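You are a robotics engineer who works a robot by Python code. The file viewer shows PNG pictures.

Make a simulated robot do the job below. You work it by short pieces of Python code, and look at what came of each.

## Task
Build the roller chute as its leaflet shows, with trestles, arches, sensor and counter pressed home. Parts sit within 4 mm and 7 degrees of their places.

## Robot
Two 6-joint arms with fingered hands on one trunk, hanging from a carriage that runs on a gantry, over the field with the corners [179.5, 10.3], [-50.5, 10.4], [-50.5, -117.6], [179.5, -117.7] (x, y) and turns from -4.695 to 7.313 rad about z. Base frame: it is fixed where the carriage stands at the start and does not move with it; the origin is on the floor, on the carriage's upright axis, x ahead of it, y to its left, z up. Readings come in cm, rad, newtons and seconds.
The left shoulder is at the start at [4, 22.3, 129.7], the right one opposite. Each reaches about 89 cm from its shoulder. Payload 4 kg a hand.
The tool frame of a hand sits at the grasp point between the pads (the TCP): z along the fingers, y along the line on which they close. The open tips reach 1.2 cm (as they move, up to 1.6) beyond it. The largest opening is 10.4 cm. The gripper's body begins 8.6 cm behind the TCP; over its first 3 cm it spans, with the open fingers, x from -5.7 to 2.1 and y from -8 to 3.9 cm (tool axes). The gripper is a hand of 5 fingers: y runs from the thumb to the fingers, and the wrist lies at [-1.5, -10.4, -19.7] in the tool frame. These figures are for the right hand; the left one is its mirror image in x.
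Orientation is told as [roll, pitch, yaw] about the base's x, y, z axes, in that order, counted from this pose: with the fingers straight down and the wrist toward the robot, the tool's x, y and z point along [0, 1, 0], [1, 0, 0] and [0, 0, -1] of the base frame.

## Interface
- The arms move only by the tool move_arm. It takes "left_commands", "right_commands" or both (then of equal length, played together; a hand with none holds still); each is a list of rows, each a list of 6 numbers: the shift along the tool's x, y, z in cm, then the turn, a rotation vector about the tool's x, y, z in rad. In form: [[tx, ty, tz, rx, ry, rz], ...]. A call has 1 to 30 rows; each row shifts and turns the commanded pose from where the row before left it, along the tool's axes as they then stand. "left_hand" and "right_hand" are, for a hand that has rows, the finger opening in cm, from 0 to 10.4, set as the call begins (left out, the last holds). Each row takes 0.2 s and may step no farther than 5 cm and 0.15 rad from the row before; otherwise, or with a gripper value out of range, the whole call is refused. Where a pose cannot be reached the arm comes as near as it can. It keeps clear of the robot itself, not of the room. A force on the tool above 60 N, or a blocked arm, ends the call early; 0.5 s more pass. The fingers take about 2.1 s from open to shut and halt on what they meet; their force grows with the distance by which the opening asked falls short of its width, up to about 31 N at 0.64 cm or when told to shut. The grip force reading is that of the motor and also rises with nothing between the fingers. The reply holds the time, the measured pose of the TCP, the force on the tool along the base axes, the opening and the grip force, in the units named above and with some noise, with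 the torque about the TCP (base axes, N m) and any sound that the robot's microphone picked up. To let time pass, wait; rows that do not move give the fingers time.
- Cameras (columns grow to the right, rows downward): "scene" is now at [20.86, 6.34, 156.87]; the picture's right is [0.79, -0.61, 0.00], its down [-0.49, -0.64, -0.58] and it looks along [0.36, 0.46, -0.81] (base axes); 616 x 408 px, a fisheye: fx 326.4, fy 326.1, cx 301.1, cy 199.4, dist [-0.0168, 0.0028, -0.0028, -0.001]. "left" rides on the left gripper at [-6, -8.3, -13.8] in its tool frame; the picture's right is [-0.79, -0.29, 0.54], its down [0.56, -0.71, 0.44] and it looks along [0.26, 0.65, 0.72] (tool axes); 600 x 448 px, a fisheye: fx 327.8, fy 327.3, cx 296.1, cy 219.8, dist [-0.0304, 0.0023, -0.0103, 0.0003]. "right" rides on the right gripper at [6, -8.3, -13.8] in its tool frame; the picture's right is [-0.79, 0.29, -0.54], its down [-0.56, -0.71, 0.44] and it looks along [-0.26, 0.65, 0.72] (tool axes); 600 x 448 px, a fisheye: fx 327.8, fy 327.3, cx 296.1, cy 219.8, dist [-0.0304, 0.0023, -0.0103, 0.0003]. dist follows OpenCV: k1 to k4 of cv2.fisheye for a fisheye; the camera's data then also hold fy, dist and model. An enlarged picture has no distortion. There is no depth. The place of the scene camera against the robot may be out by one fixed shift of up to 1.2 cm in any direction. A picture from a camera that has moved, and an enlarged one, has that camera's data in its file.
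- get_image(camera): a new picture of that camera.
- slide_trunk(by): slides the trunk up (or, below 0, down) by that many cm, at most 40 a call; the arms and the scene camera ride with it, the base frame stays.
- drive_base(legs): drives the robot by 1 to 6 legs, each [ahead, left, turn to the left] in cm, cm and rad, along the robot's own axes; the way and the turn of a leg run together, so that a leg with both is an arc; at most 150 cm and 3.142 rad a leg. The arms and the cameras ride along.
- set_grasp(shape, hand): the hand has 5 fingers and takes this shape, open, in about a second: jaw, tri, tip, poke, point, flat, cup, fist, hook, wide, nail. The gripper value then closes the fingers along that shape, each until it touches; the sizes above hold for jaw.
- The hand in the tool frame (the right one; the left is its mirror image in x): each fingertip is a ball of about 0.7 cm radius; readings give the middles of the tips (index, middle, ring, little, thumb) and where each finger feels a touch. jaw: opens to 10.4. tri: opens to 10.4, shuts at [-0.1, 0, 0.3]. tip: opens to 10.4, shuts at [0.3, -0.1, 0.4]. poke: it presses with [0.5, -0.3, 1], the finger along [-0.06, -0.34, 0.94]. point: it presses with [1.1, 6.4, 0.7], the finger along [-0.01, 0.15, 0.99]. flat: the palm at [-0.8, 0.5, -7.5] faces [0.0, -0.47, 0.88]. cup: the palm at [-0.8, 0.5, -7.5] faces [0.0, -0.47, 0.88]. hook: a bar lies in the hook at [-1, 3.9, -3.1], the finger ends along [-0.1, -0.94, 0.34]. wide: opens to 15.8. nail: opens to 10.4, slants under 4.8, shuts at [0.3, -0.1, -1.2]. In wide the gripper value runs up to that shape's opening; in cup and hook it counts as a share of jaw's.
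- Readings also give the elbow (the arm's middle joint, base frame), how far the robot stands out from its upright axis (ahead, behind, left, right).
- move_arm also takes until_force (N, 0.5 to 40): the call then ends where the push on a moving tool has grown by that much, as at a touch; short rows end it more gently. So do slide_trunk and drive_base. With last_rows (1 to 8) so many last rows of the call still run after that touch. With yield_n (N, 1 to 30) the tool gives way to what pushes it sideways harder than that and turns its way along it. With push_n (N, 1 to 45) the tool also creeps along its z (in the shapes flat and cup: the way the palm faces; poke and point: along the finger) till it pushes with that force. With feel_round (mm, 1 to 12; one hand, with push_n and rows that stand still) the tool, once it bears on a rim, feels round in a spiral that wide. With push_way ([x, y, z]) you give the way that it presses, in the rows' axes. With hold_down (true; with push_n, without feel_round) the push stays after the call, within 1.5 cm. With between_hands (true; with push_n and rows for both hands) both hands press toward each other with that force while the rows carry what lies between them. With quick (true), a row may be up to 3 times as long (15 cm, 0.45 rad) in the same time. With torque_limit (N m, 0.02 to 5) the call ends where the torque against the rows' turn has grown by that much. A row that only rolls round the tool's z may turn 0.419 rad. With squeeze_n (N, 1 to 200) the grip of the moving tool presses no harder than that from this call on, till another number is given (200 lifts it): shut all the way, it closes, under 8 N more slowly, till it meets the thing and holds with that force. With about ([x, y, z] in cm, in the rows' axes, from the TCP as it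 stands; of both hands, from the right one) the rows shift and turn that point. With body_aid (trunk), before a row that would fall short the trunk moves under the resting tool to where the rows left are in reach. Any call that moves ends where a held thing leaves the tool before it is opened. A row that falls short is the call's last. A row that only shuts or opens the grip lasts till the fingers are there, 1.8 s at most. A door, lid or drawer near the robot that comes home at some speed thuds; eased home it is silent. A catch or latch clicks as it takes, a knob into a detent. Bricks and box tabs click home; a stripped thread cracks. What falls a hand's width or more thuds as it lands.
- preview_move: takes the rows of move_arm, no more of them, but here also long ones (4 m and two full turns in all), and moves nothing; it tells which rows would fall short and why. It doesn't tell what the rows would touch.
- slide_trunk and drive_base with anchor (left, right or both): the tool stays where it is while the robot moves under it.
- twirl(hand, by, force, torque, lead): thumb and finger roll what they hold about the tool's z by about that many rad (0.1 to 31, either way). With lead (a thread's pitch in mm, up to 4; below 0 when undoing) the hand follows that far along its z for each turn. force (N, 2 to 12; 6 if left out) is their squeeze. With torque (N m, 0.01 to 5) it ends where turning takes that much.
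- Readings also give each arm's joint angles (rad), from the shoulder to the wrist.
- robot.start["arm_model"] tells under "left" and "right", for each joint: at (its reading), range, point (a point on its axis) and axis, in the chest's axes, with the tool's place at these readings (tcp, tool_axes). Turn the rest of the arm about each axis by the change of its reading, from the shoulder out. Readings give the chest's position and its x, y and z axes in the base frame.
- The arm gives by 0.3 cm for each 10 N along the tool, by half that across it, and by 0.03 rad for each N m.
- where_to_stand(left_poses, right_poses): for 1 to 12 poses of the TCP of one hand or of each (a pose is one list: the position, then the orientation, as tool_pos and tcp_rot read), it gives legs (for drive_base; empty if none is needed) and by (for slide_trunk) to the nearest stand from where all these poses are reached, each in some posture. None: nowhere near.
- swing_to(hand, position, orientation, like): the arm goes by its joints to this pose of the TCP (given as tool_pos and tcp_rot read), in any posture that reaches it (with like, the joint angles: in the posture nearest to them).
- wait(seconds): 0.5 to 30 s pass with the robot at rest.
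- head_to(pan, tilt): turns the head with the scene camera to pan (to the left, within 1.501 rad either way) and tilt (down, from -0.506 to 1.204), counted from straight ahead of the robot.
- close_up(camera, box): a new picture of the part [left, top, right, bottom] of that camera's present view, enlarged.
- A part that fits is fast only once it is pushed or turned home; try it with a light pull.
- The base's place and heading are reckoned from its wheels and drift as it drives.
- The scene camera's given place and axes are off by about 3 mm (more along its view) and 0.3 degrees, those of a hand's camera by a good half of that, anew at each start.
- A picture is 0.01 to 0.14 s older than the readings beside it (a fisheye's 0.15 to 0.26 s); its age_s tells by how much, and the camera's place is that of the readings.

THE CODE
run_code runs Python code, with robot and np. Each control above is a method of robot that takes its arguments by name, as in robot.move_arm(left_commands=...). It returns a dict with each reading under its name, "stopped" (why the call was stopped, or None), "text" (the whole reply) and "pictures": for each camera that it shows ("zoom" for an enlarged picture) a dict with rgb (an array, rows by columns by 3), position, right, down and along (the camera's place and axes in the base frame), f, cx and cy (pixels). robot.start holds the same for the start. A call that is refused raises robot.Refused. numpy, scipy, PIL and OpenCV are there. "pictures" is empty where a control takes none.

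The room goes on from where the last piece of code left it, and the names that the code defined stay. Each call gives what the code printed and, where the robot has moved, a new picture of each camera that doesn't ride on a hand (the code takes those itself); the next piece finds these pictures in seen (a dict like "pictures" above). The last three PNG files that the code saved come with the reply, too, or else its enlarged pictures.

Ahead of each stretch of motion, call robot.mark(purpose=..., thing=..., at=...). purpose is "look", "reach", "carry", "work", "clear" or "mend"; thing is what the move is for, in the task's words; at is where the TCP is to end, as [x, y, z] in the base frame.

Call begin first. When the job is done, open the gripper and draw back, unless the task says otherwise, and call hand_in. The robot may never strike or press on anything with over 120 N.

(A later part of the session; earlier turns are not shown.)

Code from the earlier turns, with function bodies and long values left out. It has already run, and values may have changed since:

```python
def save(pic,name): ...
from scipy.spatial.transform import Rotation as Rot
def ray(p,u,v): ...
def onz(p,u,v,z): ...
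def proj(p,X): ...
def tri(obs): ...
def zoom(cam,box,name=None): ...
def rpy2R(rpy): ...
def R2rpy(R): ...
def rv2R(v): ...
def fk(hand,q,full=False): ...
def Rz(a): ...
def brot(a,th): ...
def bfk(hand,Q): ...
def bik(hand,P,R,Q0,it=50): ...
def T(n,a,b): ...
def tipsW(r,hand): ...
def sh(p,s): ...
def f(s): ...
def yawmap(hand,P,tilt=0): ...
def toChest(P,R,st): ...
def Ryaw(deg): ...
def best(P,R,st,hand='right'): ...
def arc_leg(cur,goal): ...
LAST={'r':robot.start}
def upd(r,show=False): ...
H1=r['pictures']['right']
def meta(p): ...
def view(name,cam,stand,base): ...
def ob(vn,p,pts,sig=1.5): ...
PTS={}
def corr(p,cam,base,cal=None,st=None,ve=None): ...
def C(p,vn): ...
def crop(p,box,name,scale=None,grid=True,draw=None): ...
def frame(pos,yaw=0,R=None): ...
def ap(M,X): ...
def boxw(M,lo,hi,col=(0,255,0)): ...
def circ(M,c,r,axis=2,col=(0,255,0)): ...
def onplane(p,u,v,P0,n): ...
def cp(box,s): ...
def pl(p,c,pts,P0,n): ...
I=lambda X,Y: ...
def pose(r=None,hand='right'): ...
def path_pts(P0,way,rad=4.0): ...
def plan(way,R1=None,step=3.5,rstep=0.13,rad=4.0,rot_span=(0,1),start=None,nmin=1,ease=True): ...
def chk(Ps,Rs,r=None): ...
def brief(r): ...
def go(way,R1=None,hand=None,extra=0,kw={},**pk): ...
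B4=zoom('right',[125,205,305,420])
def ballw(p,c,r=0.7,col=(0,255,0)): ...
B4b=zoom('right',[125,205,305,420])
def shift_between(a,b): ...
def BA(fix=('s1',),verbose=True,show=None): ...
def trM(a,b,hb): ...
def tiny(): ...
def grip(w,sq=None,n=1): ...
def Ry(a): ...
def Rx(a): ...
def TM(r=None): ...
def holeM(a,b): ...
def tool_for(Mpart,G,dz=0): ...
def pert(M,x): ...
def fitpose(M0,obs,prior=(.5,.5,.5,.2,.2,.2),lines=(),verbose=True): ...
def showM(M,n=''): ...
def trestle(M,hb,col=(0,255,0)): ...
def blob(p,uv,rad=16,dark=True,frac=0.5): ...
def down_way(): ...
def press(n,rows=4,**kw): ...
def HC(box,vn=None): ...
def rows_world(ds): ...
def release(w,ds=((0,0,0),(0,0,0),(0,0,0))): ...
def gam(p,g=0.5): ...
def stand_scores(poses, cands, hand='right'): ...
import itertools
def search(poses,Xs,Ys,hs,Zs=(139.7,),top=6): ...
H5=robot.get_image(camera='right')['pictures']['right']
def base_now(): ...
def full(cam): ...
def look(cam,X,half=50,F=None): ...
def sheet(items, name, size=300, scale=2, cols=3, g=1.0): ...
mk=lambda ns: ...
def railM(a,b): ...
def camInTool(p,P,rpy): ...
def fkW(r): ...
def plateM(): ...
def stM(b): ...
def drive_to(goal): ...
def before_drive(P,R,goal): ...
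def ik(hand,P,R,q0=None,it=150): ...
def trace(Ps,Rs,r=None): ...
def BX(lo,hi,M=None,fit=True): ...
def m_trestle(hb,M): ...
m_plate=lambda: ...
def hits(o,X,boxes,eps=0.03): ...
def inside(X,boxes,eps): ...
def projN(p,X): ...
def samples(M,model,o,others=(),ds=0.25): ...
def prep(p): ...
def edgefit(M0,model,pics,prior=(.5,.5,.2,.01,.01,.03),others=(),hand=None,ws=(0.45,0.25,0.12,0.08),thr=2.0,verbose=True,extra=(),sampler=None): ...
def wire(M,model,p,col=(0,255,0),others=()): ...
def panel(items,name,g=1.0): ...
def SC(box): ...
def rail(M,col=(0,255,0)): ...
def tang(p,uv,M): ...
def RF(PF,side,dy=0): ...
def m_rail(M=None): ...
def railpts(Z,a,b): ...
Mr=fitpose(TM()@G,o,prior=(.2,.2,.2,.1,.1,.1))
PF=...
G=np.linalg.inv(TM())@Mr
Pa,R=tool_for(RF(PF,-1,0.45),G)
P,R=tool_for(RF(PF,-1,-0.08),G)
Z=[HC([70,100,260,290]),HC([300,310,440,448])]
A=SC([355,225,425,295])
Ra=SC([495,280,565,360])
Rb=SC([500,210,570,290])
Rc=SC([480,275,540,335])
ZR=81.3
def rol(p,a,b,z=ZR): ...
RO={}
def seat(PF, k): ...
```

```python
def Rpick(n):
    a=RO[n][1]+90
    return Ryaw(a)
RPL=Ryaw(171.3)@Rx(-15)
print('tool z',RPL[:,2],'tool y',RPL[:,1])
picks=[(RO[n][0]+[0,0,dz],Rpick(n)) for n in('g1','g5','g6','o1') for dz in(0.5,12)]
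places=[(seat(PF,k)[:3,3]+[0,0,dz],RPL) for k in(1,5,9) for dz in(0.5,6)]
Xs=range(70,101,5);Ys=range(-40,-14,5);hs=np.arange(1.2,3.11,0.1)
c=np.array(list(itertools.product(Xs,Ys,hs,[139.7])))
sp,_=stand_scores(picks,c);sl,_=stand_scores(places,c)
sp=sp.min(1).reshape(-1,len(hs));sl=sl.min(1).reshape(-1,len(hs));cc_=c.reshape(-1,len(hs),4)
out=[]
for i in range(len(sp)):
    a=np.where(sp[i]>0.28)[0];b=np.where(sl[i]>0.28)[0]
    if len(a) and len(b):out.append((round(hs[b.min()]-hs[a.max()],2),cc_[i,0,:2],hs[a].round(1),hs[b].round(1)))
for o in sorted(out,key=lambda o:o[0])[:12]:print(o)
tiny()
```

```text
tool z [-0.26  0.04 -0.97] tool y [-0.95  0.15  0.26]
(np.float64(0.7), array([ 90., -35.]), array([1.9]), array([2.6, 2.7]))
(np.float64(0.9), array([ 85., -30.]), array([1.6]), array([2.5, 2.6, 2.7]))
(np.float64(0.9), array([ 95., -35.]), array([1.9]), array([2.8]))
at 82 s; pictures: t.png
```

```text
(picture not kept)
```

```python
hs=np.arange(1.0,3.21,0.1)
def hmap(name,P,R,XY,dzs=(0,11),Z=139.7):
    c=np.array([(XY[0],XY[1],x,Z) for x in hs]);s,_=stand_scores([(np.array(P)+[0,0,d],R) for d in dzs],c);s=s.min(1)
    print('%-6s'%name,''.join('.' if v<0.1 else str(min(9,int(v*10))) for v in s));return s
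for XY in[(88,-33),(88,-26)]:
    print(XY,'1.0       2.0       3.0')
    for n in RO:hmap(n,RO[n][0]+[0,0,.5],Rpick(n),XY)
    for k in(1,3,5,7,9):hmap('seat%d'%k,seat(PF,k)[:3,3]+[0,0,.5],RPL,XY,(0,6))
    hmap('bar1',(99,25.5,81.8),Ryaw(90),XY);hmap('bar2',(94.4,47,81.5),Ryaw(90),XY);hmap('barpl',(54,22,89),Ryaw(81)@Ry(-6),XY,(0,5));hmap('barpl',(53,15.4,89),Ryaw(81)@Ry(-6),XY,(0,5))
tiny()
```

```text
(88, -33) 1.0       2.0       3.0
g1     ..12344332.............
g2     ...2345444.............
g3     ...23455542............
g4     ..113455554............
g5     ....24555541...........
o1     ......233222...........
g6     .......244442..........
g7     .......................
o2     .......................
seat1  ...........12345432....
seat3  ............12356431...
seat5  ............123455431..
seat7  .............123454321.
seat9  ..............13444332.
bar1   .......12345554........
bar2   ..............133......
barpl  ...............12332211
barpl  ................123211.
(88, -26) 1.0       2.0       3.0
g1     ..1232222..............
g2     ..12343321.............
g3     ...2344433.............
g4     ...23455441............
g5     ..123456553............
o1     ......121111...........
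g6     ....23455553...........
g7     ..........341..........
o2     .......................
seat1  .............1333221...
seat3  ..............2344331..
seat5  ..............12354321.
seat7  ..............123454321
seat9  ...............12344321
bar1   ........1244333........
bar2   ...........245541......
barpl  ................12321..
barpl  ..................121..
at 82 s; pictures: t.png
```

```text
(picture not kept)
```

```python
SA=[88,-33,1.8];SB=[88,-33,2.65]
def transfer(P,R,goal,lift_to=93.5,hand=None,step=3.5,span=(0.25,1),dry=False,kw={}):
    P1,R1=before_drive(P,R,goal);P0,_=pose();way=[[P0[0],P0[1],max(lift_to,P0[2]+1)],P1]
    rows,Ps,Rs=plan(way,R1,step=step,rot_span=span,rad=3);c=chk(Ps,Rs)
    pv=robot.preview_move(right_commands=rows)['text'].split('\n')[0];print(len(rows),c,pv,'to',P1,np.degrees(R2rpy(R1)))
    if dry:return
    assert 'every row' in pv
    r=go(way,R1,hand=hand,step=step,rot_span=span,rad=3,kw=kw)
    assert not r['stopped']
    return drive_to(goal)
transfer(RO['g1'][0]+[0,0,12.5],Rpick('g1'),SA,dry=True)
```

```text
9 {'margin': np.float64(0.22), 'err': np.float64(0.01), 'dq': np.float64(0.21), 'q': array([-0.63,  0.67,  0.  ,  2.22,  0.1 , -0.98,  0.76])} every row is in reach to [69.94 13.33 93.8 ] [  0.    0.  128.3]
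at 82 s; pictures: scene
```

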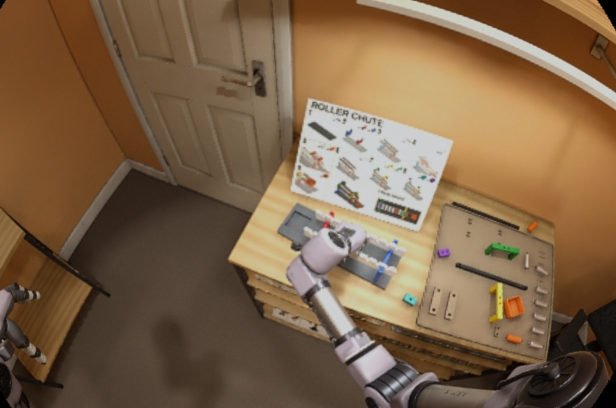

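```python
robot.mark(purpose='reach',thing='grey roller',at=[119.3,7.9,81.9])
r=transfer(RO['g1'][0]+[0,0,12.5],Rpick('g1'),SA,hand=3.2)
RAD=1.0;HL=2.6;PL=3.5;PRAD=0.2
def roller(M,col=(0,255,0),p=None):
    d=[]
    for s in(1,-1):d+=circ(M,(0,s*HL,0),RAD,1,col)+circ(M,(0,s*PL,0),PRAD,1,col)
    if p is not None:
        o=ap(np.linalg.inv(M),p['position']);ph=np.arctan2(o[2],o[0]);al=np.arccos(RAD/np.hypot(o[0],o[2]))
        for a in(ph+al,ph-al):d.append((ap(M,[(RAD*np.cos(a),y,RAD*np.sin(a)) for y in(-HL,HL)]),col))
    return d
def roM(n): return frame(RO[n][0],np.radians(RO[n][1]-90))
Hf=corr(full('right'),'right',base_now())
def HL_(X,half=50):
    u,v=proj(Hf,X);u=np.clip(u,half,600-half);v=np.clip(v,half,448-half);return HC([u-half,v-half,u+half,v+half])
Z=HL_(RO['g1'][0]);A=corr(look('scene',RO['g2'][0],35),'scene',base_now())
panel([(Hf,[]),(Z,roller(roM('g1'),p=Z)+roller(roM('g2'),p=Z))],'a.png')
```

```text
9 {'margin': np.float64(0.22), 'err': np.float64(0.01), 'dq': np.float64(0.21), 'q': array([-0.63,  0.67,  0.  ,  2.22,  0.1 , -0.98,  0.76])} every row is in reach to [69.94 13.33 93.8 ] [  0.    0.  128.3]
t 84.4 pos [69.69 13.27 93.78] rpy [  0.11  -0.11 128.4 ] F [0.3, 0.5, 0.6] T [0.02, 0.01, -0.02] w 3.38 grip 0.0 stop None
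   | right joints allow a turn about the tool's z of: [1.745, -0.873]
t 86.8 pos [118.72   8.3   93.85] rpy [ 0.11 -0.06 90.64] F [-0.4, -0.4, 0.4] T [-0.02, 0.0, -0.02] w 3.38 grip 0.1 stop None
base [87.92, -32.77, 1.808] [87.88, -32.68, 139.81]
at 87 s; pictures: scene, a.png
```

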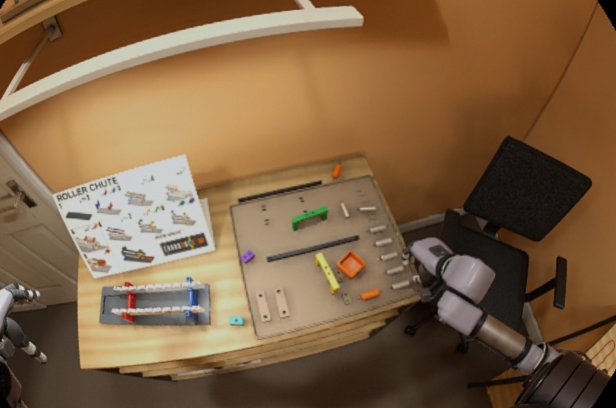

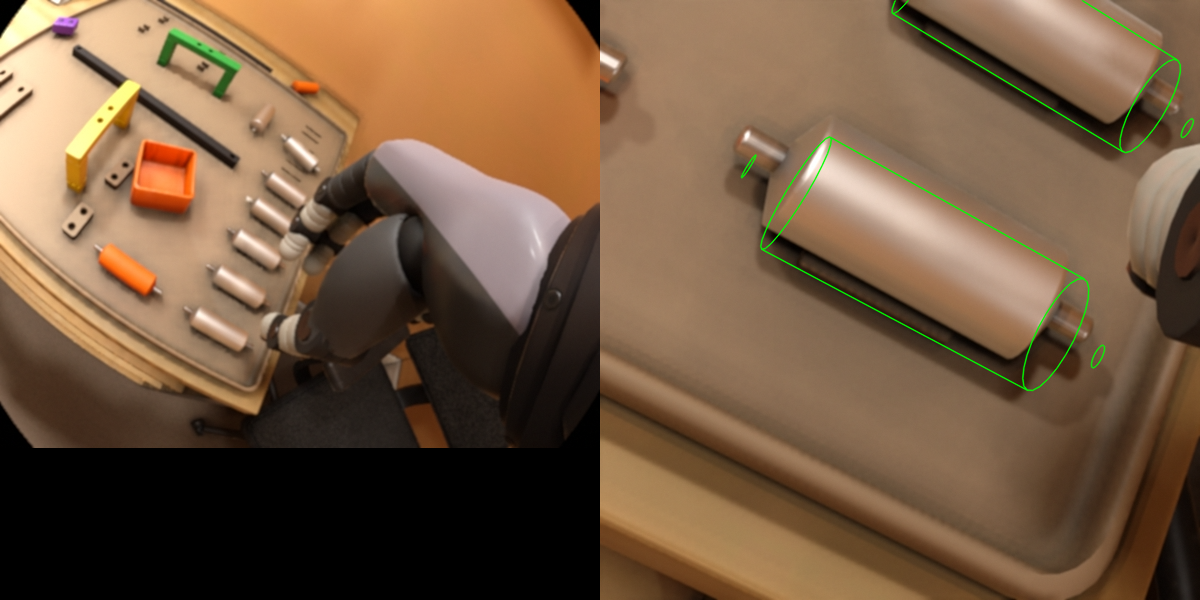

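```python
print(rol(Z,(146,140),(487,333)))
Zo=HL_(RO['o1'][0]);Ao=corr(look('scene',RO['o1'][0]+[4,0,0],30),'scene',base_now())
panel([(Zo,[]),(Ao,[])],'a.png')
A=SC([95,265,215,335])
PFs=edgefit(PF,m_plate(),[A],prior=(.6,.6,.02,.003,.003,.01),ws=(.6,.3,.15),others=[(RF(PF,s),b) for s in(1,-1) for b in m_rail()]);showM(PFs)
crop(A,(0,130,616,480),'b.png',scale=2,draw=rail(RF(PFs,1))+rail(RF(PFs,-1)))
```

```text
(array([119.  ,   8.23,  81.3 ]), np.float64(-0.35457724761197085), np.float64(6.903881212924751))
edgefit n 92 med 0.039 inl 0.52 shift [-0.3   0.21  0.01] deg [-0.05  0.06 -0.22]
 [53.71 18.75 81.47] rpy [-0.03 -0.02 -8.92]
at 87 s; pictures: a.png, b.png
```

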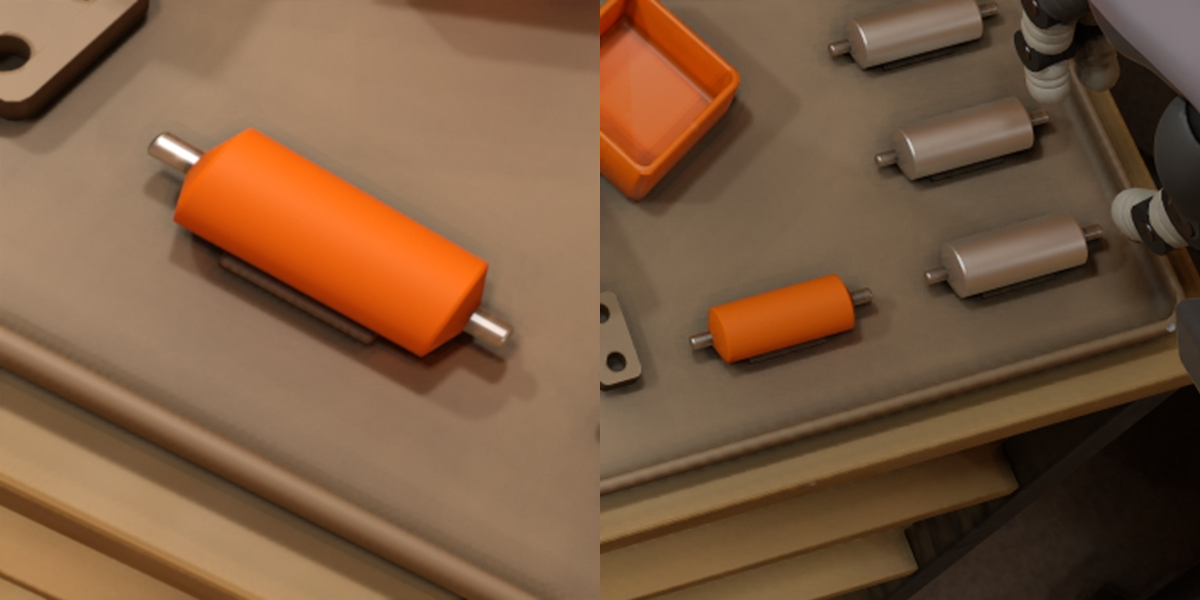

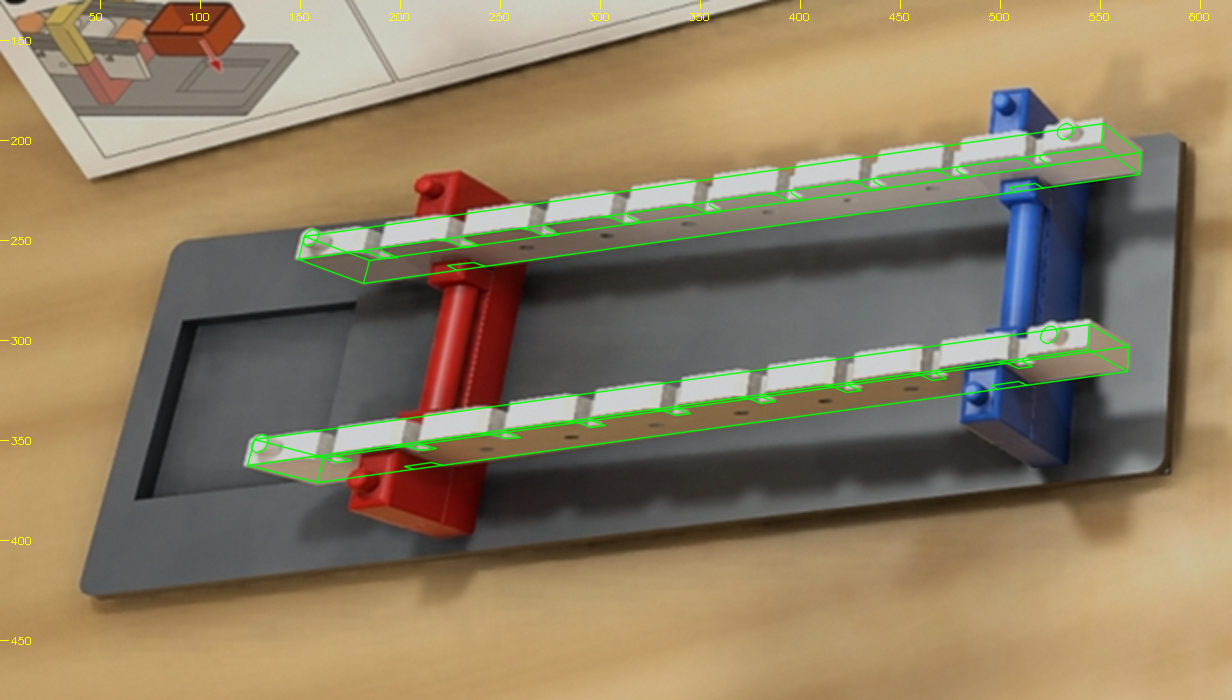

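```python
print(tri([(Zo,156,142),(Ao,92,343)]),tri([(Zo,508,337),(Ao,270,295)]))
c_,a_,l_=rol(Zo,(156,142),(508,337));print(c_,a_,l_);RO['o1']=(c_,a_,l_)
Mo=roM('o1');o_=ap(np.linalg.inv(Mo),Zo['position']);nrm=Mo[:3,:3]@(np.array([o_[0],0,o_[2]])/np.hypot(o_[0],o_[2]))
for uv in[(250,127),(175,218),(487,264),(422,357),(203,155),(187,175),(165,132),(148,152)]:print(ap(np.linalg.inv(Mo),onplane(Zo,*uv,c_,nrm)))
RO['g1']=rol(Z,(146,140),(487,333))
for n in('g2','g3','g4','g5','g6','g7','o2'):RO[n]=(RO[n][0]+[-0.27,0.28,0],)+RO[n][1:]
def pickpose(n,up=0.25):
    R=Rpick(n);return RO[n][0]+[0,0,up]-R@np.array([-0.1,0,0.35]),R
P,R=pickpose('g1');print(P)
r=go([P+[0,0,5],P],R,step=2.5,rot_span=(0,0.5),rad=3)
r=grip(0,sq=10)
Hf=corr(full('right'),'right',base_now());Z=HL_(RO['g1'][0]+[-1,0,0],55)
panel([(Z,roller(roM('g1'),p=Z))],'a.png')
```

```text
(array([106.26,   8.19,  81.49]), array([0., 0.])) (array([113.19,   8.16,  81.51]), array([0.05, 0.05]))
[109.72   8.26  81.3 ] 0.17004029665165715 6.9961827512957075
[-0.94 -2.46  0.31]
[ 0.89 -2.44 -0.29]
[-0.91  2.39  0.3 ]
[ 0.97  2.41 -0.32]
[-0.18 -2.76  0.06]
[ 0.22 -2.75 -0.07]
[-0.21 -3.49  0.07]
[ 0.2  -3.49 -0.06]
[118.9    8.23  81.9 ]
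t 88.6 pos [118.85   8.28  82.1 ] rpy [ 0.   -0.34 89.9 ] F [-0.2, -1.8, 3.3] T [0.17, -0.04, 0.0] w 3.31 grip 0.2 stop None
   | right_touch: [-, [-0.99, 4.12, -0.06], -, -, -]
   | right joints allow a turn about the tool's z of: [2.269, -2.618]
t 89.9 pos [118.83   8.39  81.93] rpy [-0.06 -0.06 89.9 ] F [-1.1, 1.3, 0.8] T [-0.01, -0.03, 0.0] w 1.62 grip 5.6 stop None
   | right_mean force: [0.01, -0.22, 0.61]
   | right_touch: [[0.7, 0.8, 0.5], -, -, -, -]
   | right joints allow a turn about the tool's z of: [2.269, -2.618]
tips [[0.72, 1.47, 0.52], [-0.97, 1.54, 0.41], [-2.66, -0.73, -5.48], [-4.21, -1.0, -6.17], [0.03, -1.94, 0.35]]
at 90 s; pictures: scene, a.png
```

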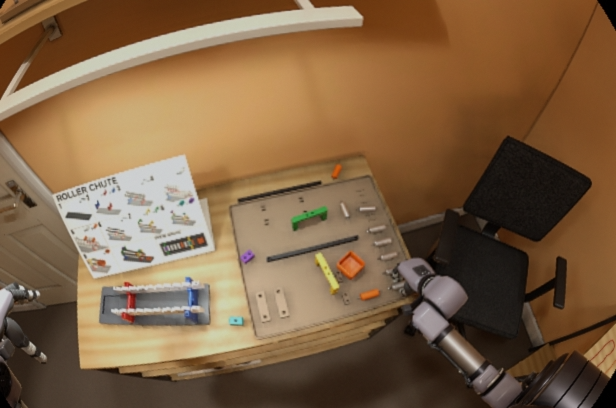

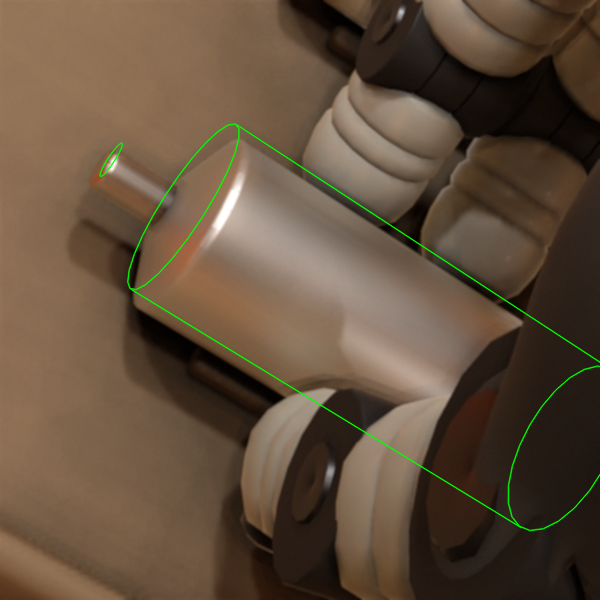

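```python
r=upd(robot.wait(seconds=0.6));brief(r);print(r['right_fingertips'])
Hf=corr(full('right'),'right',base_now());Z=HL_(RO['g1'][0]+[-1,1,1],75)
A=corr(look('scene',RO['g1'][0]+[0,2,1],27),'scene',base_now())
panel([(Z,[]),(A,[])],'a.png',g=0.8)
```

```text
t 90.5 pos [118.84   8.34  81.9 ] rpy [-0.06 -0.06 89.9 ] F [-0.2, 0.3, 0.8] T [-0.01, 0.01, 0.01] w 1.74 grip 10.3 stop None
   | right_mean force: [-0.39, 0.16, 0.31]
   | right_touch: [[0.75, 0.96, 0.37], [-0.96, 0.86, 0.47], -, -, [0.03, -1.15, 0.42]]
[[0.64, 1.31, 0.44], [-0.97, 1.39, 0.26], [-2.62, -0.72, -5.96], [-4.21, -0.95, -6.5], [-0.04, -1.59, 0.21]]
at 91 s; pictures: scene, a.png
```

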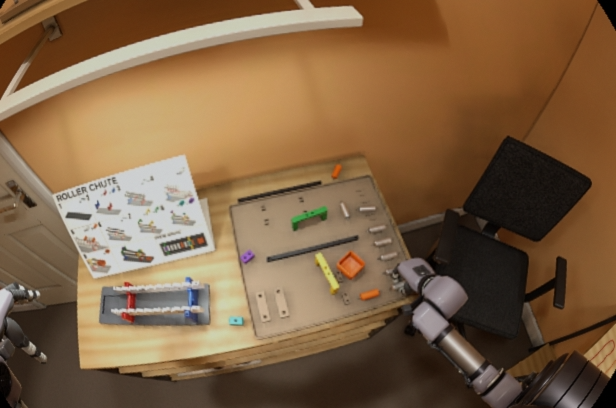

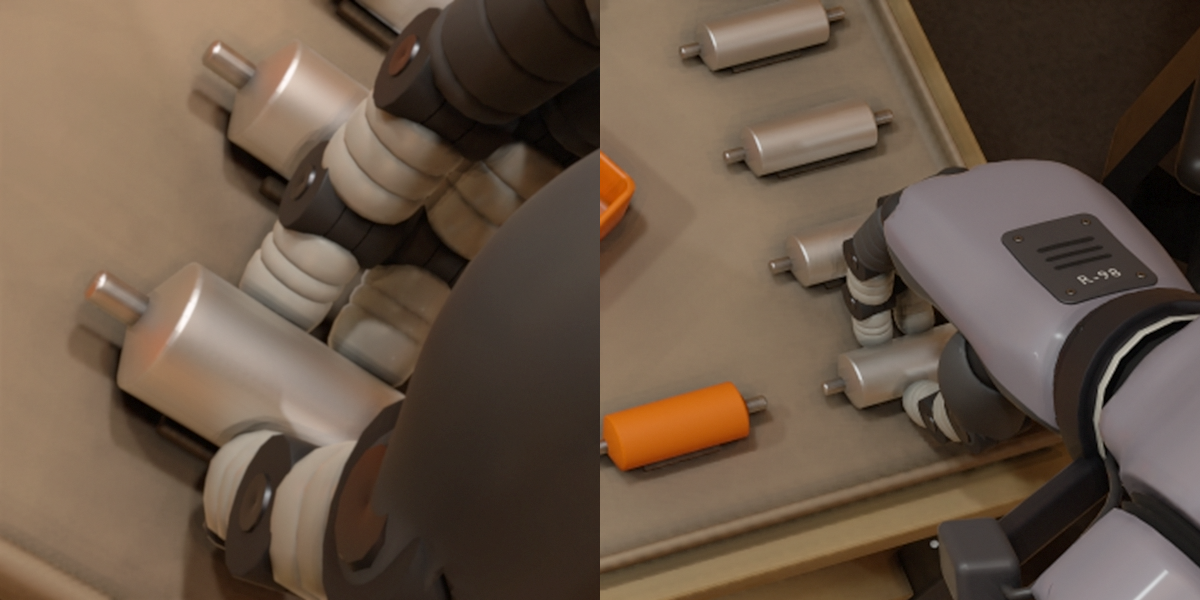

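```python
Ti=np.linalg.inv(TM())
for n,a,b in[('pin',(99,287),(224,388)),('DIP',(305,182),(251,304)),('PIP',(403,52),(248,252)),('thumbIP',(256,497),(324,414))]:
    X,res=tri([(Z,)+a,(A,)+b]);print(n,X,ap(Ti,X),res)
for n,a,x in[('DIP',(305,182),1.55),('PIP',(403,52),1.9),('thumbIP',(256,497),0.9)]:
    print(n,ap(Ti,onplane(Z,*a,ap(TM(),(x,0,0)),TM()[:3,0])))
```

```text
pin [115.6    8.15  81.08] [ 3.24 -0.2   0.82] [0.03 0.03]
DIP [117.22  10.38  82.85] [ 1.62  2.04 -0.95] [0.04 0.04]
PIP [117.16  11.73  84.83] [ 1.68  3.39 -2.92] [0.02 0.02]
thumbIP [118.33   6.05  82.33] [ 0.5  -2.29 -0.44] [0.08 0.08]
DIP [ 1.55  2.12 -0.86]
PIP [ 1.9   2.77 -3.49]
thumbIP [ 0.9  -2.82 -1.55]
at 91 s; pictures: none, as the robot has not moved
```

```python
cR=np.array([-0.15,-0.1,0.65])
def RPLace(PF,tilt=15): return PF[:3,:3]@Ryaw(180)@Rx(-tilt)
def roller_stop(k,dz,tilt=15):
    R=RPLace(PF,tilt);return seat(PF,k)[:3,3]+[0,0,dz]-R@cR,R
robot.mark(purpose='carry',thing='grey roller',at=[float(x) for x in roller_stop(5,0)[0]])
P,R=roller_stop(5,6.0)
r=transfer(P,R,SB,lift_to=88,step=3.0)
Hf=corr(full('right'),'right',base_now())
Zr=HL_(ap(TM(),cR+[1.2,0,0]),55)
panel([(Hf,wire(PF,m_plate(),Hf,(255,255,0))),(Zr,[])],'a.png')
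```

```text
12 {'margin': np.float64(0.48), 'err': np.float64(0.0), 'dq': np.float64(0.11), 'q': array([ 0.06,  0.24,  0.  ,  1.78,  0.52, -0.97, -0.33])} every row is in reach to [103.54  26.97  94.08] [ -0.02 -14.92 123.  ]
t 93.3 pos [103.66  26.94  93.98] rpy [  0.   -14.95 123.07] F [-0.3, -0.1, -0.3] T [-0.01, 0.01, 0.0] w 1.73 grip 9.8 stop None
   | right_touch: [[0.75, 0.8, 0.4], [-0.99, 0.9, 0.43], -, -, [0.04, -1.24, 0.45]]
   | right joints allow a turn about the tool's z of: [2.967, -1.92]
t 96.0 pos [53.94 18.56 94.05] rpy [  0.06 -15.01 171.09] F [-0.7, 0.5, 0.1] T [0.02, 0.0, -0.01] w 1.75 grip 9.6 stop None
   | right_touch: [[0.77, 0.87, 0.39], [-0.98, 0.93, 0.33], -, -, [-0.02, -1.12, 0.38]]
base [88.04, -32.82, 2.647] [87.99, -32.67, 139.8]
at 96 s; pictures: scene, a.png
```

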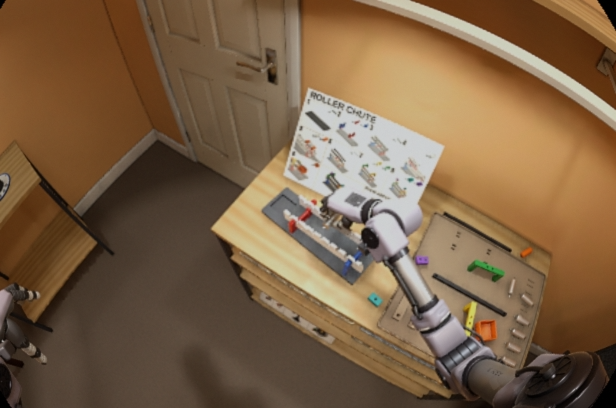

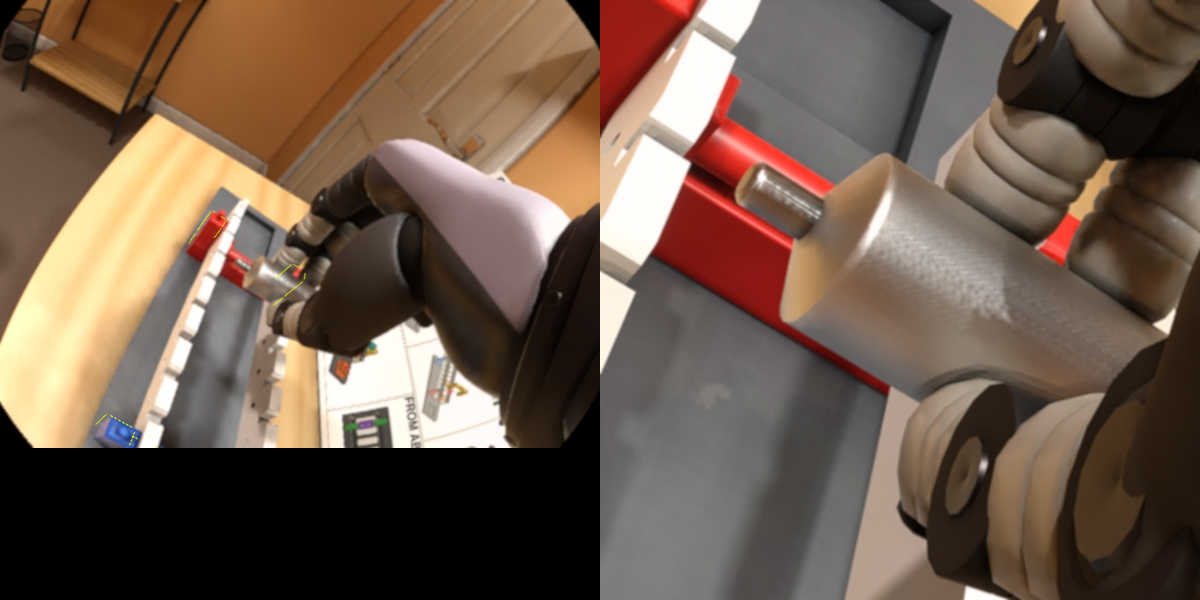

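```python
RAD=0.985;HL=2.42;CL=2.76;PRAD=0.21
def roller_samples(M,model,o,others=(),ds=0.15):
    oc=ap(np.linalg.inv(M),o);ph=np.arctan2(oc[2],oc[0]);dist=np.hypot(oc[0],oc[2]);X=[];D=[]
    for r_,spans in((RAD,[(-HL+.1,HL-.1)]),(PRAD,[(-PL+.1,-CL-.15),(CL+.15,PL-.1)])):
        al=np.arccos(r_/dist)
        for a in(ph+al,ph-al):
            for y0,y1 in spans:
                for y in np.arange(y0,y1,ds if r_>.5 else .08):X.append((r_*np.cos(a),y,r_*np.sin(a)));D.append((0,1,0))
    for s in(1,-1):
        facing=oc[1]*s>PL
        for a in np.linspace(-0.9,0.9,7):
            b=ph+a+(np.pi if facing else 0);X.append((0.19*np.cos(b),s*PL,0.19*np.sin(b)));D.append((-np.sin(b),0,np.cos(b)))
        if oc[1]*s>HL+1:
            for a in list(np.linspace(0.5,1.4,6))+list(np.linspace(-1.4,-.5,6)):
                b=ph+np.pi+a;X.append((RAD*np.cos(b),s*(HL+0.03),RAD*np.sin(b)));D.append((-np.sin(b),0,np.cos(b)))
    X=np.array(X);D=np.array(D,float);k=~hits(o,ap(M,X),list(others));return X[k],D[k]
def roller(M,col=(0,255,0),p=None):
    d=[]
    for s in(1,-1):d+=circ(M,(0,s*HL,0),RAD,1,col)+circ(M,(0,s*PL,0),PRAD,1,col)
    if p is not None:
        o=ap(np.linalg.inv(M),p['position']);ph=np.arctan2(o[2],o[0])
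        for r_,L in((RAD,[(-HL,HL)]),(PRAD,[(-PL,-CL),(CL,PL)])):
            al=np.arccos(r_/np.hypot(o[0],o[2]))
            for a in(ph+al,ph-al):
                for l in L:d.append((ap(M,[(r_*np.cos(a),y,r_*np.sin(a)) for y in l]),col))
    return d
GR0=frame(cR,R=np.array([[0,1,0],[1,0,0],[0,0,-1.]]).T)   # roller y = tool x
def m_rails():
    I4=np.eye(4);return m_rail(RF(I4,1))+m_rail(RF(I4,-1))
def m_all(): return m_plate()+m_rails()
def rails_draw(PF,col=(255,255,0)):
    d=[]
    for s in(1,-1):
        M=RF(PF,s)
        for yy in(-.39,.39):
            pts=[(-13.65,yy,3.35)]
            for k in range(-4,5):pts+=[(k*2.8+a,yy,b) for a,b in[(-.47,3.35),(-.23,3.05),(-.23,2.2),(.23,2.2),(.23,3.05),(.47,3.35)]]
            if yy<0:d.append((ap(M,pts+[(13.65,yy,3.35)]),col))
    return d
def m_rail(M=None):
    b=[BX((-13.65,-.39,0),(13.65,.39,2.2),M)]
    e=[-13.65]+[x for k in range(-4,5) for x in(k*2.8-.47,k*2.8+.47)]+[13.65]
    for a,c in zip(e[::2],e[1::2]):b.append(BX((a,-.39,2.2),(c,.39,3.35),M))
    for s in(1,-1):b.append(BX((s*12.74-.26,-.26,3.3),(s*12.74+.26,.26,4.2),M,False))
    return b
Mo=edgefit(TM()@GR0,None,[Zr],hand=Hf,prior=(.1,.3,.15,.03,.001,.05),ws=(.35,.2,.1,.06),sampler=roller_samples)
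showM(np.linalg.inv(TM())@Mo,'in tool')
Zs=[HL_(ap(PF,(-9,-3,4)),60),HL_(ap(PF,(0,-3,6)),60),HL_(ap(PF,(8,-3,6)),60)]
rb=[(Mo,BX((-1,-2.6,-1),(1,2.6,1)))]
PF2=edgefit(PF,m_all(),Zs,hand=Hf,prior=(.5,.5,.1,.003,.003,.015),ws=(.5,.3,.15,.08),others=rb);showM(PF2)
panel([(Zr,roller(Mo,p=Zr)),(Zs[1],rails_draw(PF2))],'a.png');panel([(p,wire(PF2,m_all(),p)) for p in(Zs[0],Zs[2])],'b.png')
```

```text
edgefit n 47 med 0.018 inl 0.85 shift [-0.05 -0.22  0.09] deg [-0.1   0.    0.17]
in tool [-0.37 -0.15  0.56] rpy [179.9   -0.    89.83]
edgefit n 286 med 0.016 inl 0.9 shift [ 0.01  0.27 -0.05] deg [-0.63 -0.07 -0.15]
 [54.03 18.76 81.42] rpy [-0.6  -0.15 -8.85]
at 96 s; pictures: a.png, b.png
```

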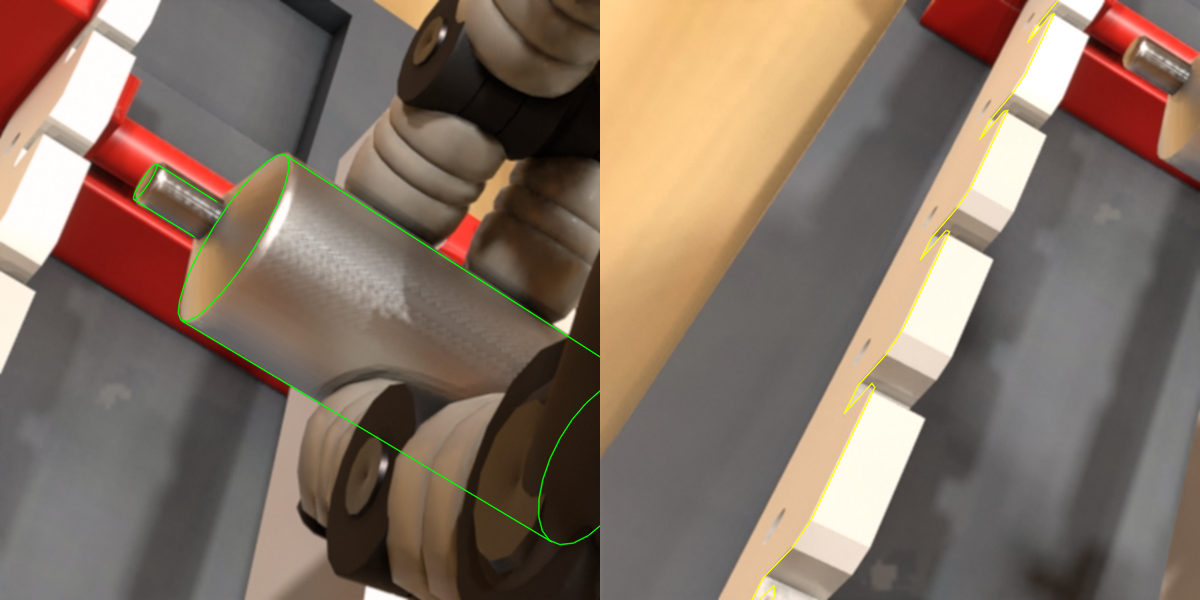

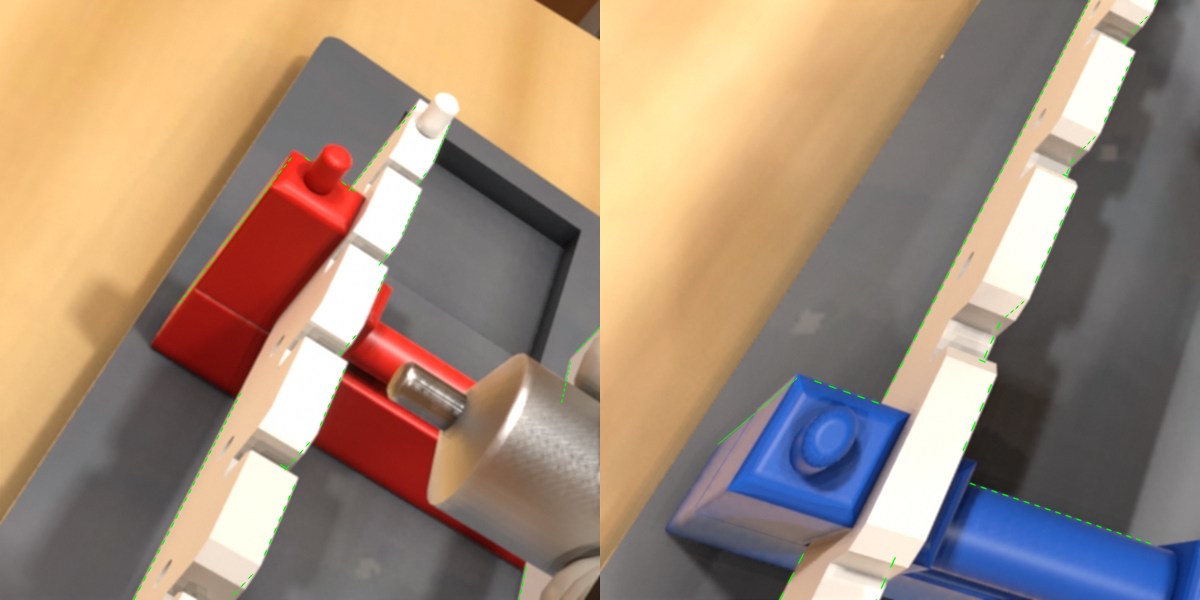

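```python
def level(M):
    yaw=np.arctan2(M[1,0],M[0,0]);c=ap(M,(0,-2,6));return frame(c-Rz(yaw)@np.array([0,-2,6.]),yaw)
def roller_target(k,Gr,tilt):
    S=seat(PF,k);R=RPLace(PF,tilt);a=R@Gr[:3,1];b=S[:3,1]*np.sign(a@S[:3,1]);R=rv2R(np.cross(a,b))@R
    return S[:3,3]-R@Gr[:3,3],R
def measure_roller(k,Gr,show=True,prior=(.1,.3,.15,.03,.001,.05),ws=(.35,.2,.1,.06),pp=(.4,.4,.1,.003,.003,.012),placed=()):
    global Hf,PF
    Hf=corr(full('right'),'right',base_now());Zr=HL_(ap(TM(),cR+[1.2,0,0]),55)
    Mo=edgefit(TM()@Gr,None,[Zr],hand=Hf,prior=prior,ws=ws,sampler=roller_samples);Gr=np.linalg.inv(TM())@Mo;showM(Gr,'in tool')
    x=(5-k)*2.8
    Zs=[HL_(ap(PF,(np.clip(x+d,-11,12),-3,5.5+0.1*np.clip(x+d,-11,12))),60) for d in(-9,-1,5)]
    rb=[(M_,BX((-1,-2.6,-1),(1,2.6,1))) for M_ in [Mo]+[seat(PF,j) for j in placed]]
    PF=level(edgefit(PF,m_all(),Zs,hand=Hf,prior=pp,ws=(.45,.3,.15,.08),others=rb));showM(PF,'plate')
    rel=np.linalg.inv(seat(PF,k))@Mo;print('ends vs seat',ap(rel,[(0,3.2,0),(0,-3.2,0)]).ravel())
    if show:panel([(Zr,roller(Mo,p=Zr)+rails_draw(PF)),(Zs[1],rails_draw(PF)+[([ap(seat(PF,k),(0,-3.2,0))],(255,0,0))])],'a.png')
    return Gr
PF=level(PF2);Gr=np.linalg.inv(TM())@Mo
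P,R=roller_target(5,Gr,15)
r=go([P+[0,0,3.5],P+[0,0,1.5]],R,step=1.8,rot_span=(0,0.6),rad=1.5)
Gr=measure_roller(5,Gr,prior=(.05,.1,.05,.02,.001,.03),ws=(.15,.1,.06))
```

```text
t 97.0 pos [53.61 18.48 89.43] rpy [  0.11 -15.13 171.2 ] F [-0.4, 0.9, -0.8] T [0.01, -0.02, 0.03] w 1.75 grip 9.9 stop None
   | right_touch: [[0.64, 0.87, 0.42], [-1.02, 0.93, 0.38], -, -, [0.0, -1.12, 0.45]]
   | right joints allow a turn about the tool's z of: [3.316, -2.618]
edgefit n 28 med 0.021 inl 1.0 shift [0.02 0.01 0.  ] deg [ 0.34 -0.   -1.08]
in tool [-0.36 -0.14  0.56] rpy [-179.75   -0.     90.91]
edgefit n 199 med 0.009 inl 0.9 shift [ 0.59 -0.33 -0.13] deg [-0.14 -0.16  0.02]
plate [54.54 18.42 81.31] rpy [ 0.    0.   -8.83]
ends vs seat [-0.73 -2.92  1.63 -0.65  3.48  1.56]
at 97 s; pictures: scene, a.png
```

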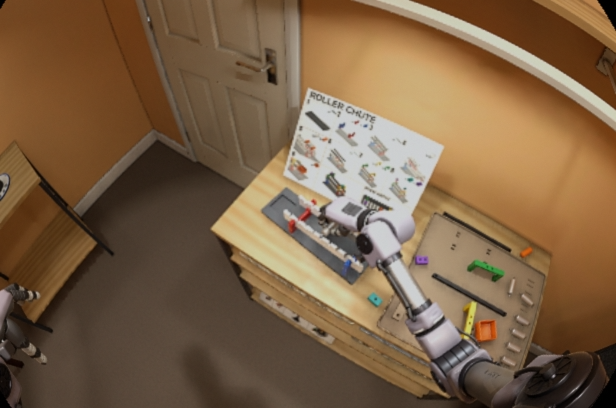

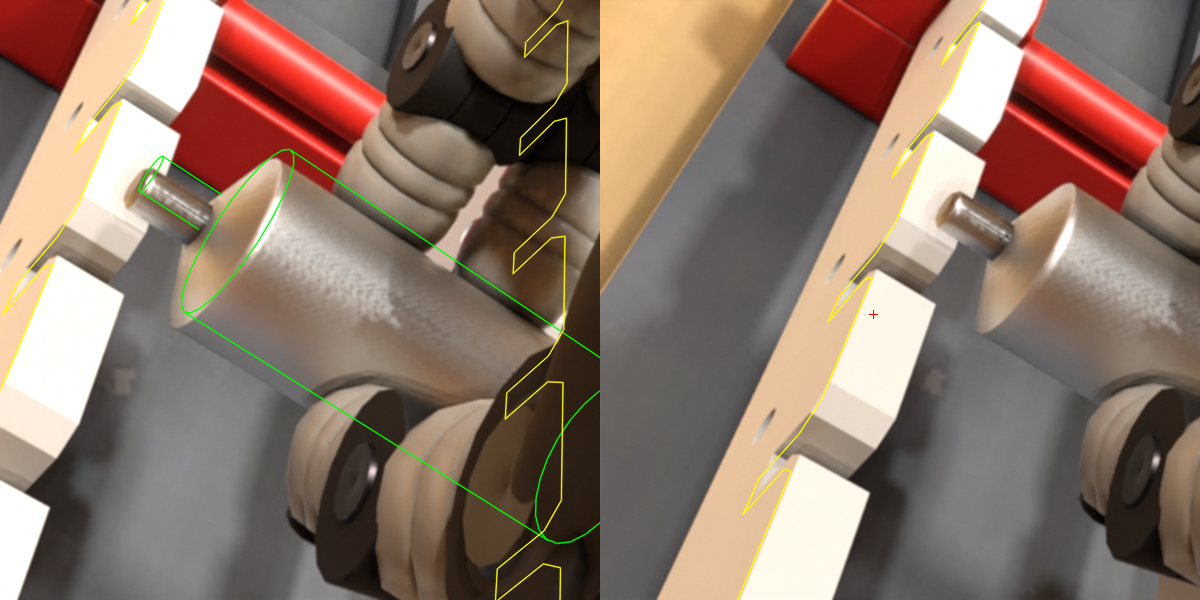

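```python
Hold=Hf
r=upd(robot.wait(seconds=0.5));brief(r);print(fkW(r)[0],np.degrees(R2rpy(fkW(r)[1])))
Gr=measure_roller(5,Gr,prior=(.2,.2,.15,.02,.001,.03),ws=(.3,.2,.1,.06))
print(Hold['position'],Hf['position'],Hold['age_s'],Hf['age_s'],camInTool(full('right'),np.array(r['right_tool_pos']),r['right_tcp_rot'])[0])
A=SC([280,185,370,275])
PFs=edgefit(PF,m_all(),[A],prior=(.6,.6,.02,.003,.003,.01),ws=(.7,.3,.15));showM(PFs)
panel([(A,rails_draw(PFs)+roller(TM()@Gr,p=A))],'b.png')
```

```text
t 97.5 pos [53.62 18.49 89.46] rpy [  0.06 -15.13 171.09] F [-0.2, 0.1, -0.1] T [0.02, 0.01, 0.03] w 1.75 grip 9.9 stop None
   | right_mean force: [-0.08, 0.53, -0.32]
   | right_touch: [[0.74, 0.92, 0.34], [-0.97, 0.89, 0.32], -, -, [-0.02, -1.15, 0.39]]
[53.84 18.64 89.53] [ -0.02 -15.07 171.17]
edgefit n 46 med 0.012 inl 0.83 shift [-0.17  0.06  0.02] deg [0.21 0.   1.56]
in tool [-0.3  -0.31  0.54] rpy [-179.55    0.01   89.35]
edgefit n 180 med 0.01 inl 0.76 shift [0.01 0.08 0.11] deg [-0.23 -0.03  0.02]
plate [54.57 18.53 81.43] rpy [ 0.    0.   -8.81]
ends vs seat [-0.49 -3.08  1.5  -0.56  3.32  1.46]
[ 64.59  10.42 100.81] [ 64.59  10.41 100.83] 0.223 0.197 [  6.12  -8.44 -13.87]
edgefit n 423 med 0.037 inl 0.55 shift [-0.56 -0.21  0.  ] deg [-0.5  -0.15 -0.04]
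 [53.98 18.4  81.43] rpy [-0.5  -0.15 -8.85]
at 98 s; pictures: scene, a.png, b.png
```

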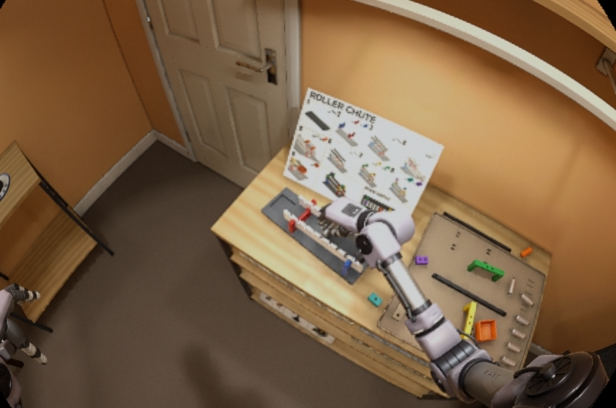

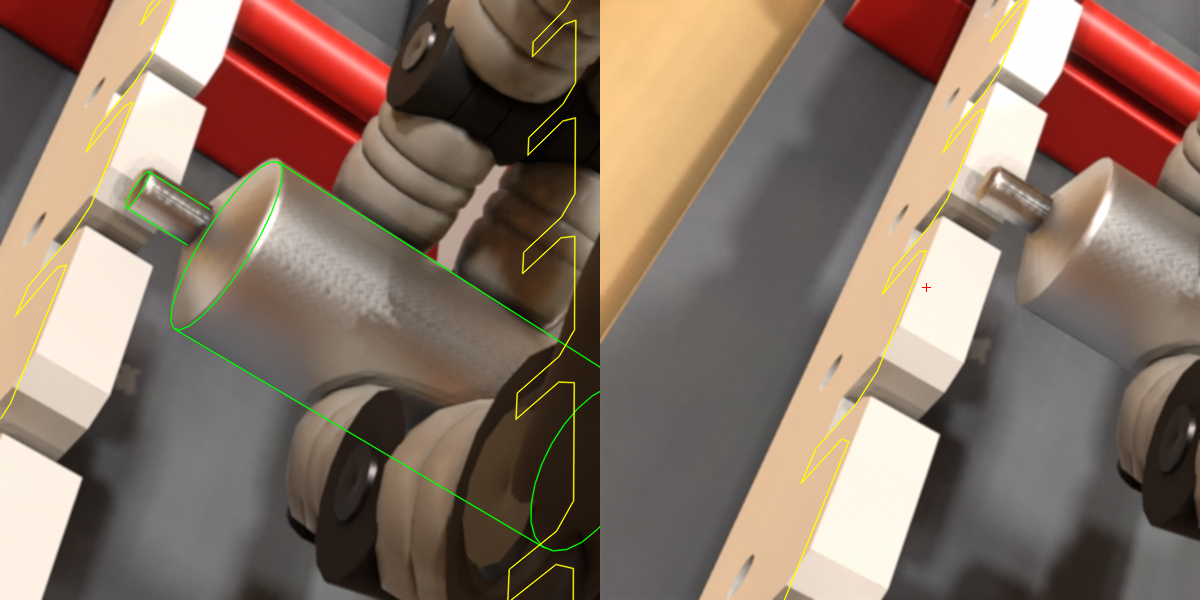

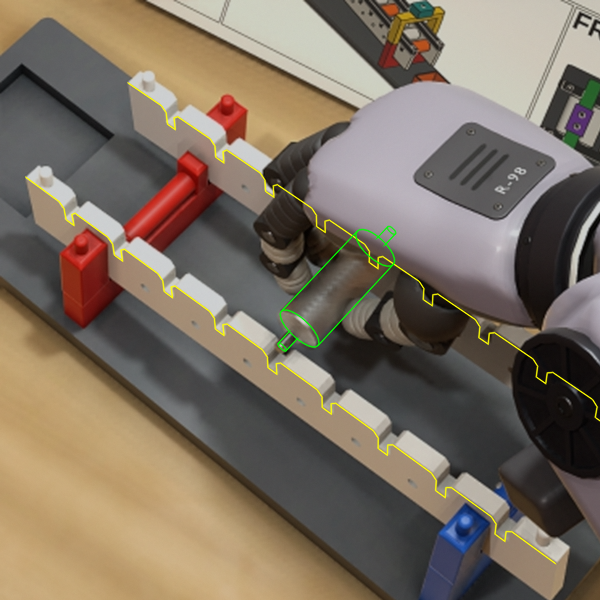

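```python
_A=[camInTool(p,np.array(P_),rpy)[1] for p,P_,rpy in [(H1,[77.12,20.07,118.69],[0,0.001,2.102]),(B4,[81.43,13.02,91.9],np.radians([-0.17,-0.34,-179.97])),(B4b,[81.43,13.02,91.92],np.radians([-0.11,-0.34,179.97])),(H5,[92.61,37.57,86.43],[-0.098,0.007,1.567]),(full('right'),r['right_tool_pos'],r['right_tcp_rot'])]]
MOUNT=frame([6.16,-8.34,-13.86],R=Rot.from_matrix(np.array(_A)).mean().as_matrix())
_pc={}
def pose(r=None,hand='right'):
    key=LAST['r']['t']
    if key not in _pc:
        p=full('right');A_=np.array([p['right'],p['down'],p['along']]).T;U,_,Vt=np.linalg.svd(A_)
        _pc[key]=frame(p['position'],R=U@Vt)@np.linalg.inv(MOUNT)
    M=_pc[key];return M[:3,3].copy(),M[:3,:3].copy()
def efit2(M0,model,pics,starts,**kw):
    bestM=None;bs=-1
    for s in starts:
        M=edgefit(M0@frame(s),model,pics,verbose=False,**kw);sc=0
        for p,X,q,nr,ppc in edgefit.meas: sc+=(np.abs(((projN(p,ap(M,X))-q)*nr).sum(1)/ppc)<0.03).sum()
        if sc>bs:bs=sc;bestM=M
    print('efit2 inliers',bs,'shift',(np.linalg.inv(M0)@bestM)[:3,3]);return bestM
def m_rail(M=None,dense=True):
    b=[BX((-13.65,-.39,0),(13.65,.39,2.2),M)]
    e=[-13.65]+[x for k in range(-4,5) for x in(k*2.8-.47,k*2.8+.47)]+[13.65]
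    for a,c in zip(e[::2],e[1::2]):b.append(BX((a,-.39,2.2),(c,.39,3.35),M))
    for s in(1,-1):b.append(BX((s*12.74-.26,-.26,3.3),(s*12.74+.26,.26,4.2),M,False))
    return b
def all_samples(M,model,o,others=()):
    X,D=samples(M,model,o,others,ds=0.3);X2=[];D2=[]
    for s in(1,-1):       # the notch mouths' top edges, across the rail, and the chamfers on the face toward the camera
        Mr_=RF(np.eye(4),s);oc=ap(np.linalg.inv(M@Mr_),o);yy=0.39*np.sign(oc[1])
        for k in range(-4,5):
            for sg in(1,-1):
                for y in(-.25,-.08,.08,.25):X2.append(ap(Mr_,(k*2.8+sg*.47,y,3.35)));D2.append(Mr_[:3,1])
    X2=np.array(X2);D2=np.array(D2);k=~hits(o,ap(M,X2),[(M,b) for b in model]+list(others))
    return np.vstack([X,X2[k]]),np.vstack([D,D2[k]])
def measure_roller(k,Gr,show=True,prior=(.1,.3,.15,.03,.001,.05),ws=(.35,.2,.1,.06),pp=(.4,.4,.1,.003,.003,.012),placed=(),starts=((0,0,0),(.4,0,0),(-.4,0,0))):
    global Hf,PF
    Hf=corr(full('right'),'right',base_now());Zr=HL_(ap(TM(),cR+[1.2,0,0]),55)
    Mo=edgefit(TM()@Gr,None,[Zr],hand=Hf,prior=prior,ws=ws,sampler=roller_samples);Gr=np.linalg.inv(TM())@Mo;showM(Gr,'in tool')
    x=(5-k)*2.8
    Zs=[HL_(ap(PF,(np.clip(x+d,-11,12),-3,5.5+0.1*np.clip(x+d,-11,12))),60) for d in(-9,-1,5)]
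    rb=[(M_,BX((-1,-2.6,-1),(1,2.6,1))) for M_ in [Mo]+[seat(PF,j) for j in placed]]
    PF=level(efit2(PF,m_all(),Zs,starts,hand=Hf,prior=pp,ws=(.35,.2,.1,.06),others=rb,sampler=all_samples));showM(PF,'plate')
    rel=np.linalg.inv(seat(PF,k))@Mo;print('ends vs seat',ap(rel,[(0,3.2,0),(0,-3.2,0)]).ravel())
    if show:panel([(Zr,roller(Mo,p=Zr)+rails_draw(PF)[1:]),(Zs[1],rails_draw(PF)[1:]+[([ap(seat(PF,k),(0,-3.2,0))],(255,0,0))])],'a.png')
    return Gr
PF=level(PF2);print(pose())
Gr=measure_roller(5,frame([-0.35,-0.15,0.55],R=GR0[:3,:3]),prior=(.1,.2,.12,.02,.001,.03),ws=(.3,.2,.1,.06))
```

```text
(array([53.75, 18.51, 89.41]), array([[-0.15, -0.95, -0.26],
       [-0.99,  0.15,  0.04],
       [ 0.  ,  0.26, -0.97]]))
edgefit n 46 med 0.013 inl 0.89 shift [-0.02  0.1   0.03] deg [0.51 0.   0.55]
in tool [-0.25 -0.17  0.52] rpy [-179.49    0.     89.45]
efit2 inliers 186 shift [ 0.01 -0.25 -0.03]
plate [53.99 18.63 81.43] rpy [ 0.   0.  -8.9]
ends vs seat [ 0.11 -3.09  1.51  0.03  3.31  1.46]
at 98 s; pictures: a.png
```

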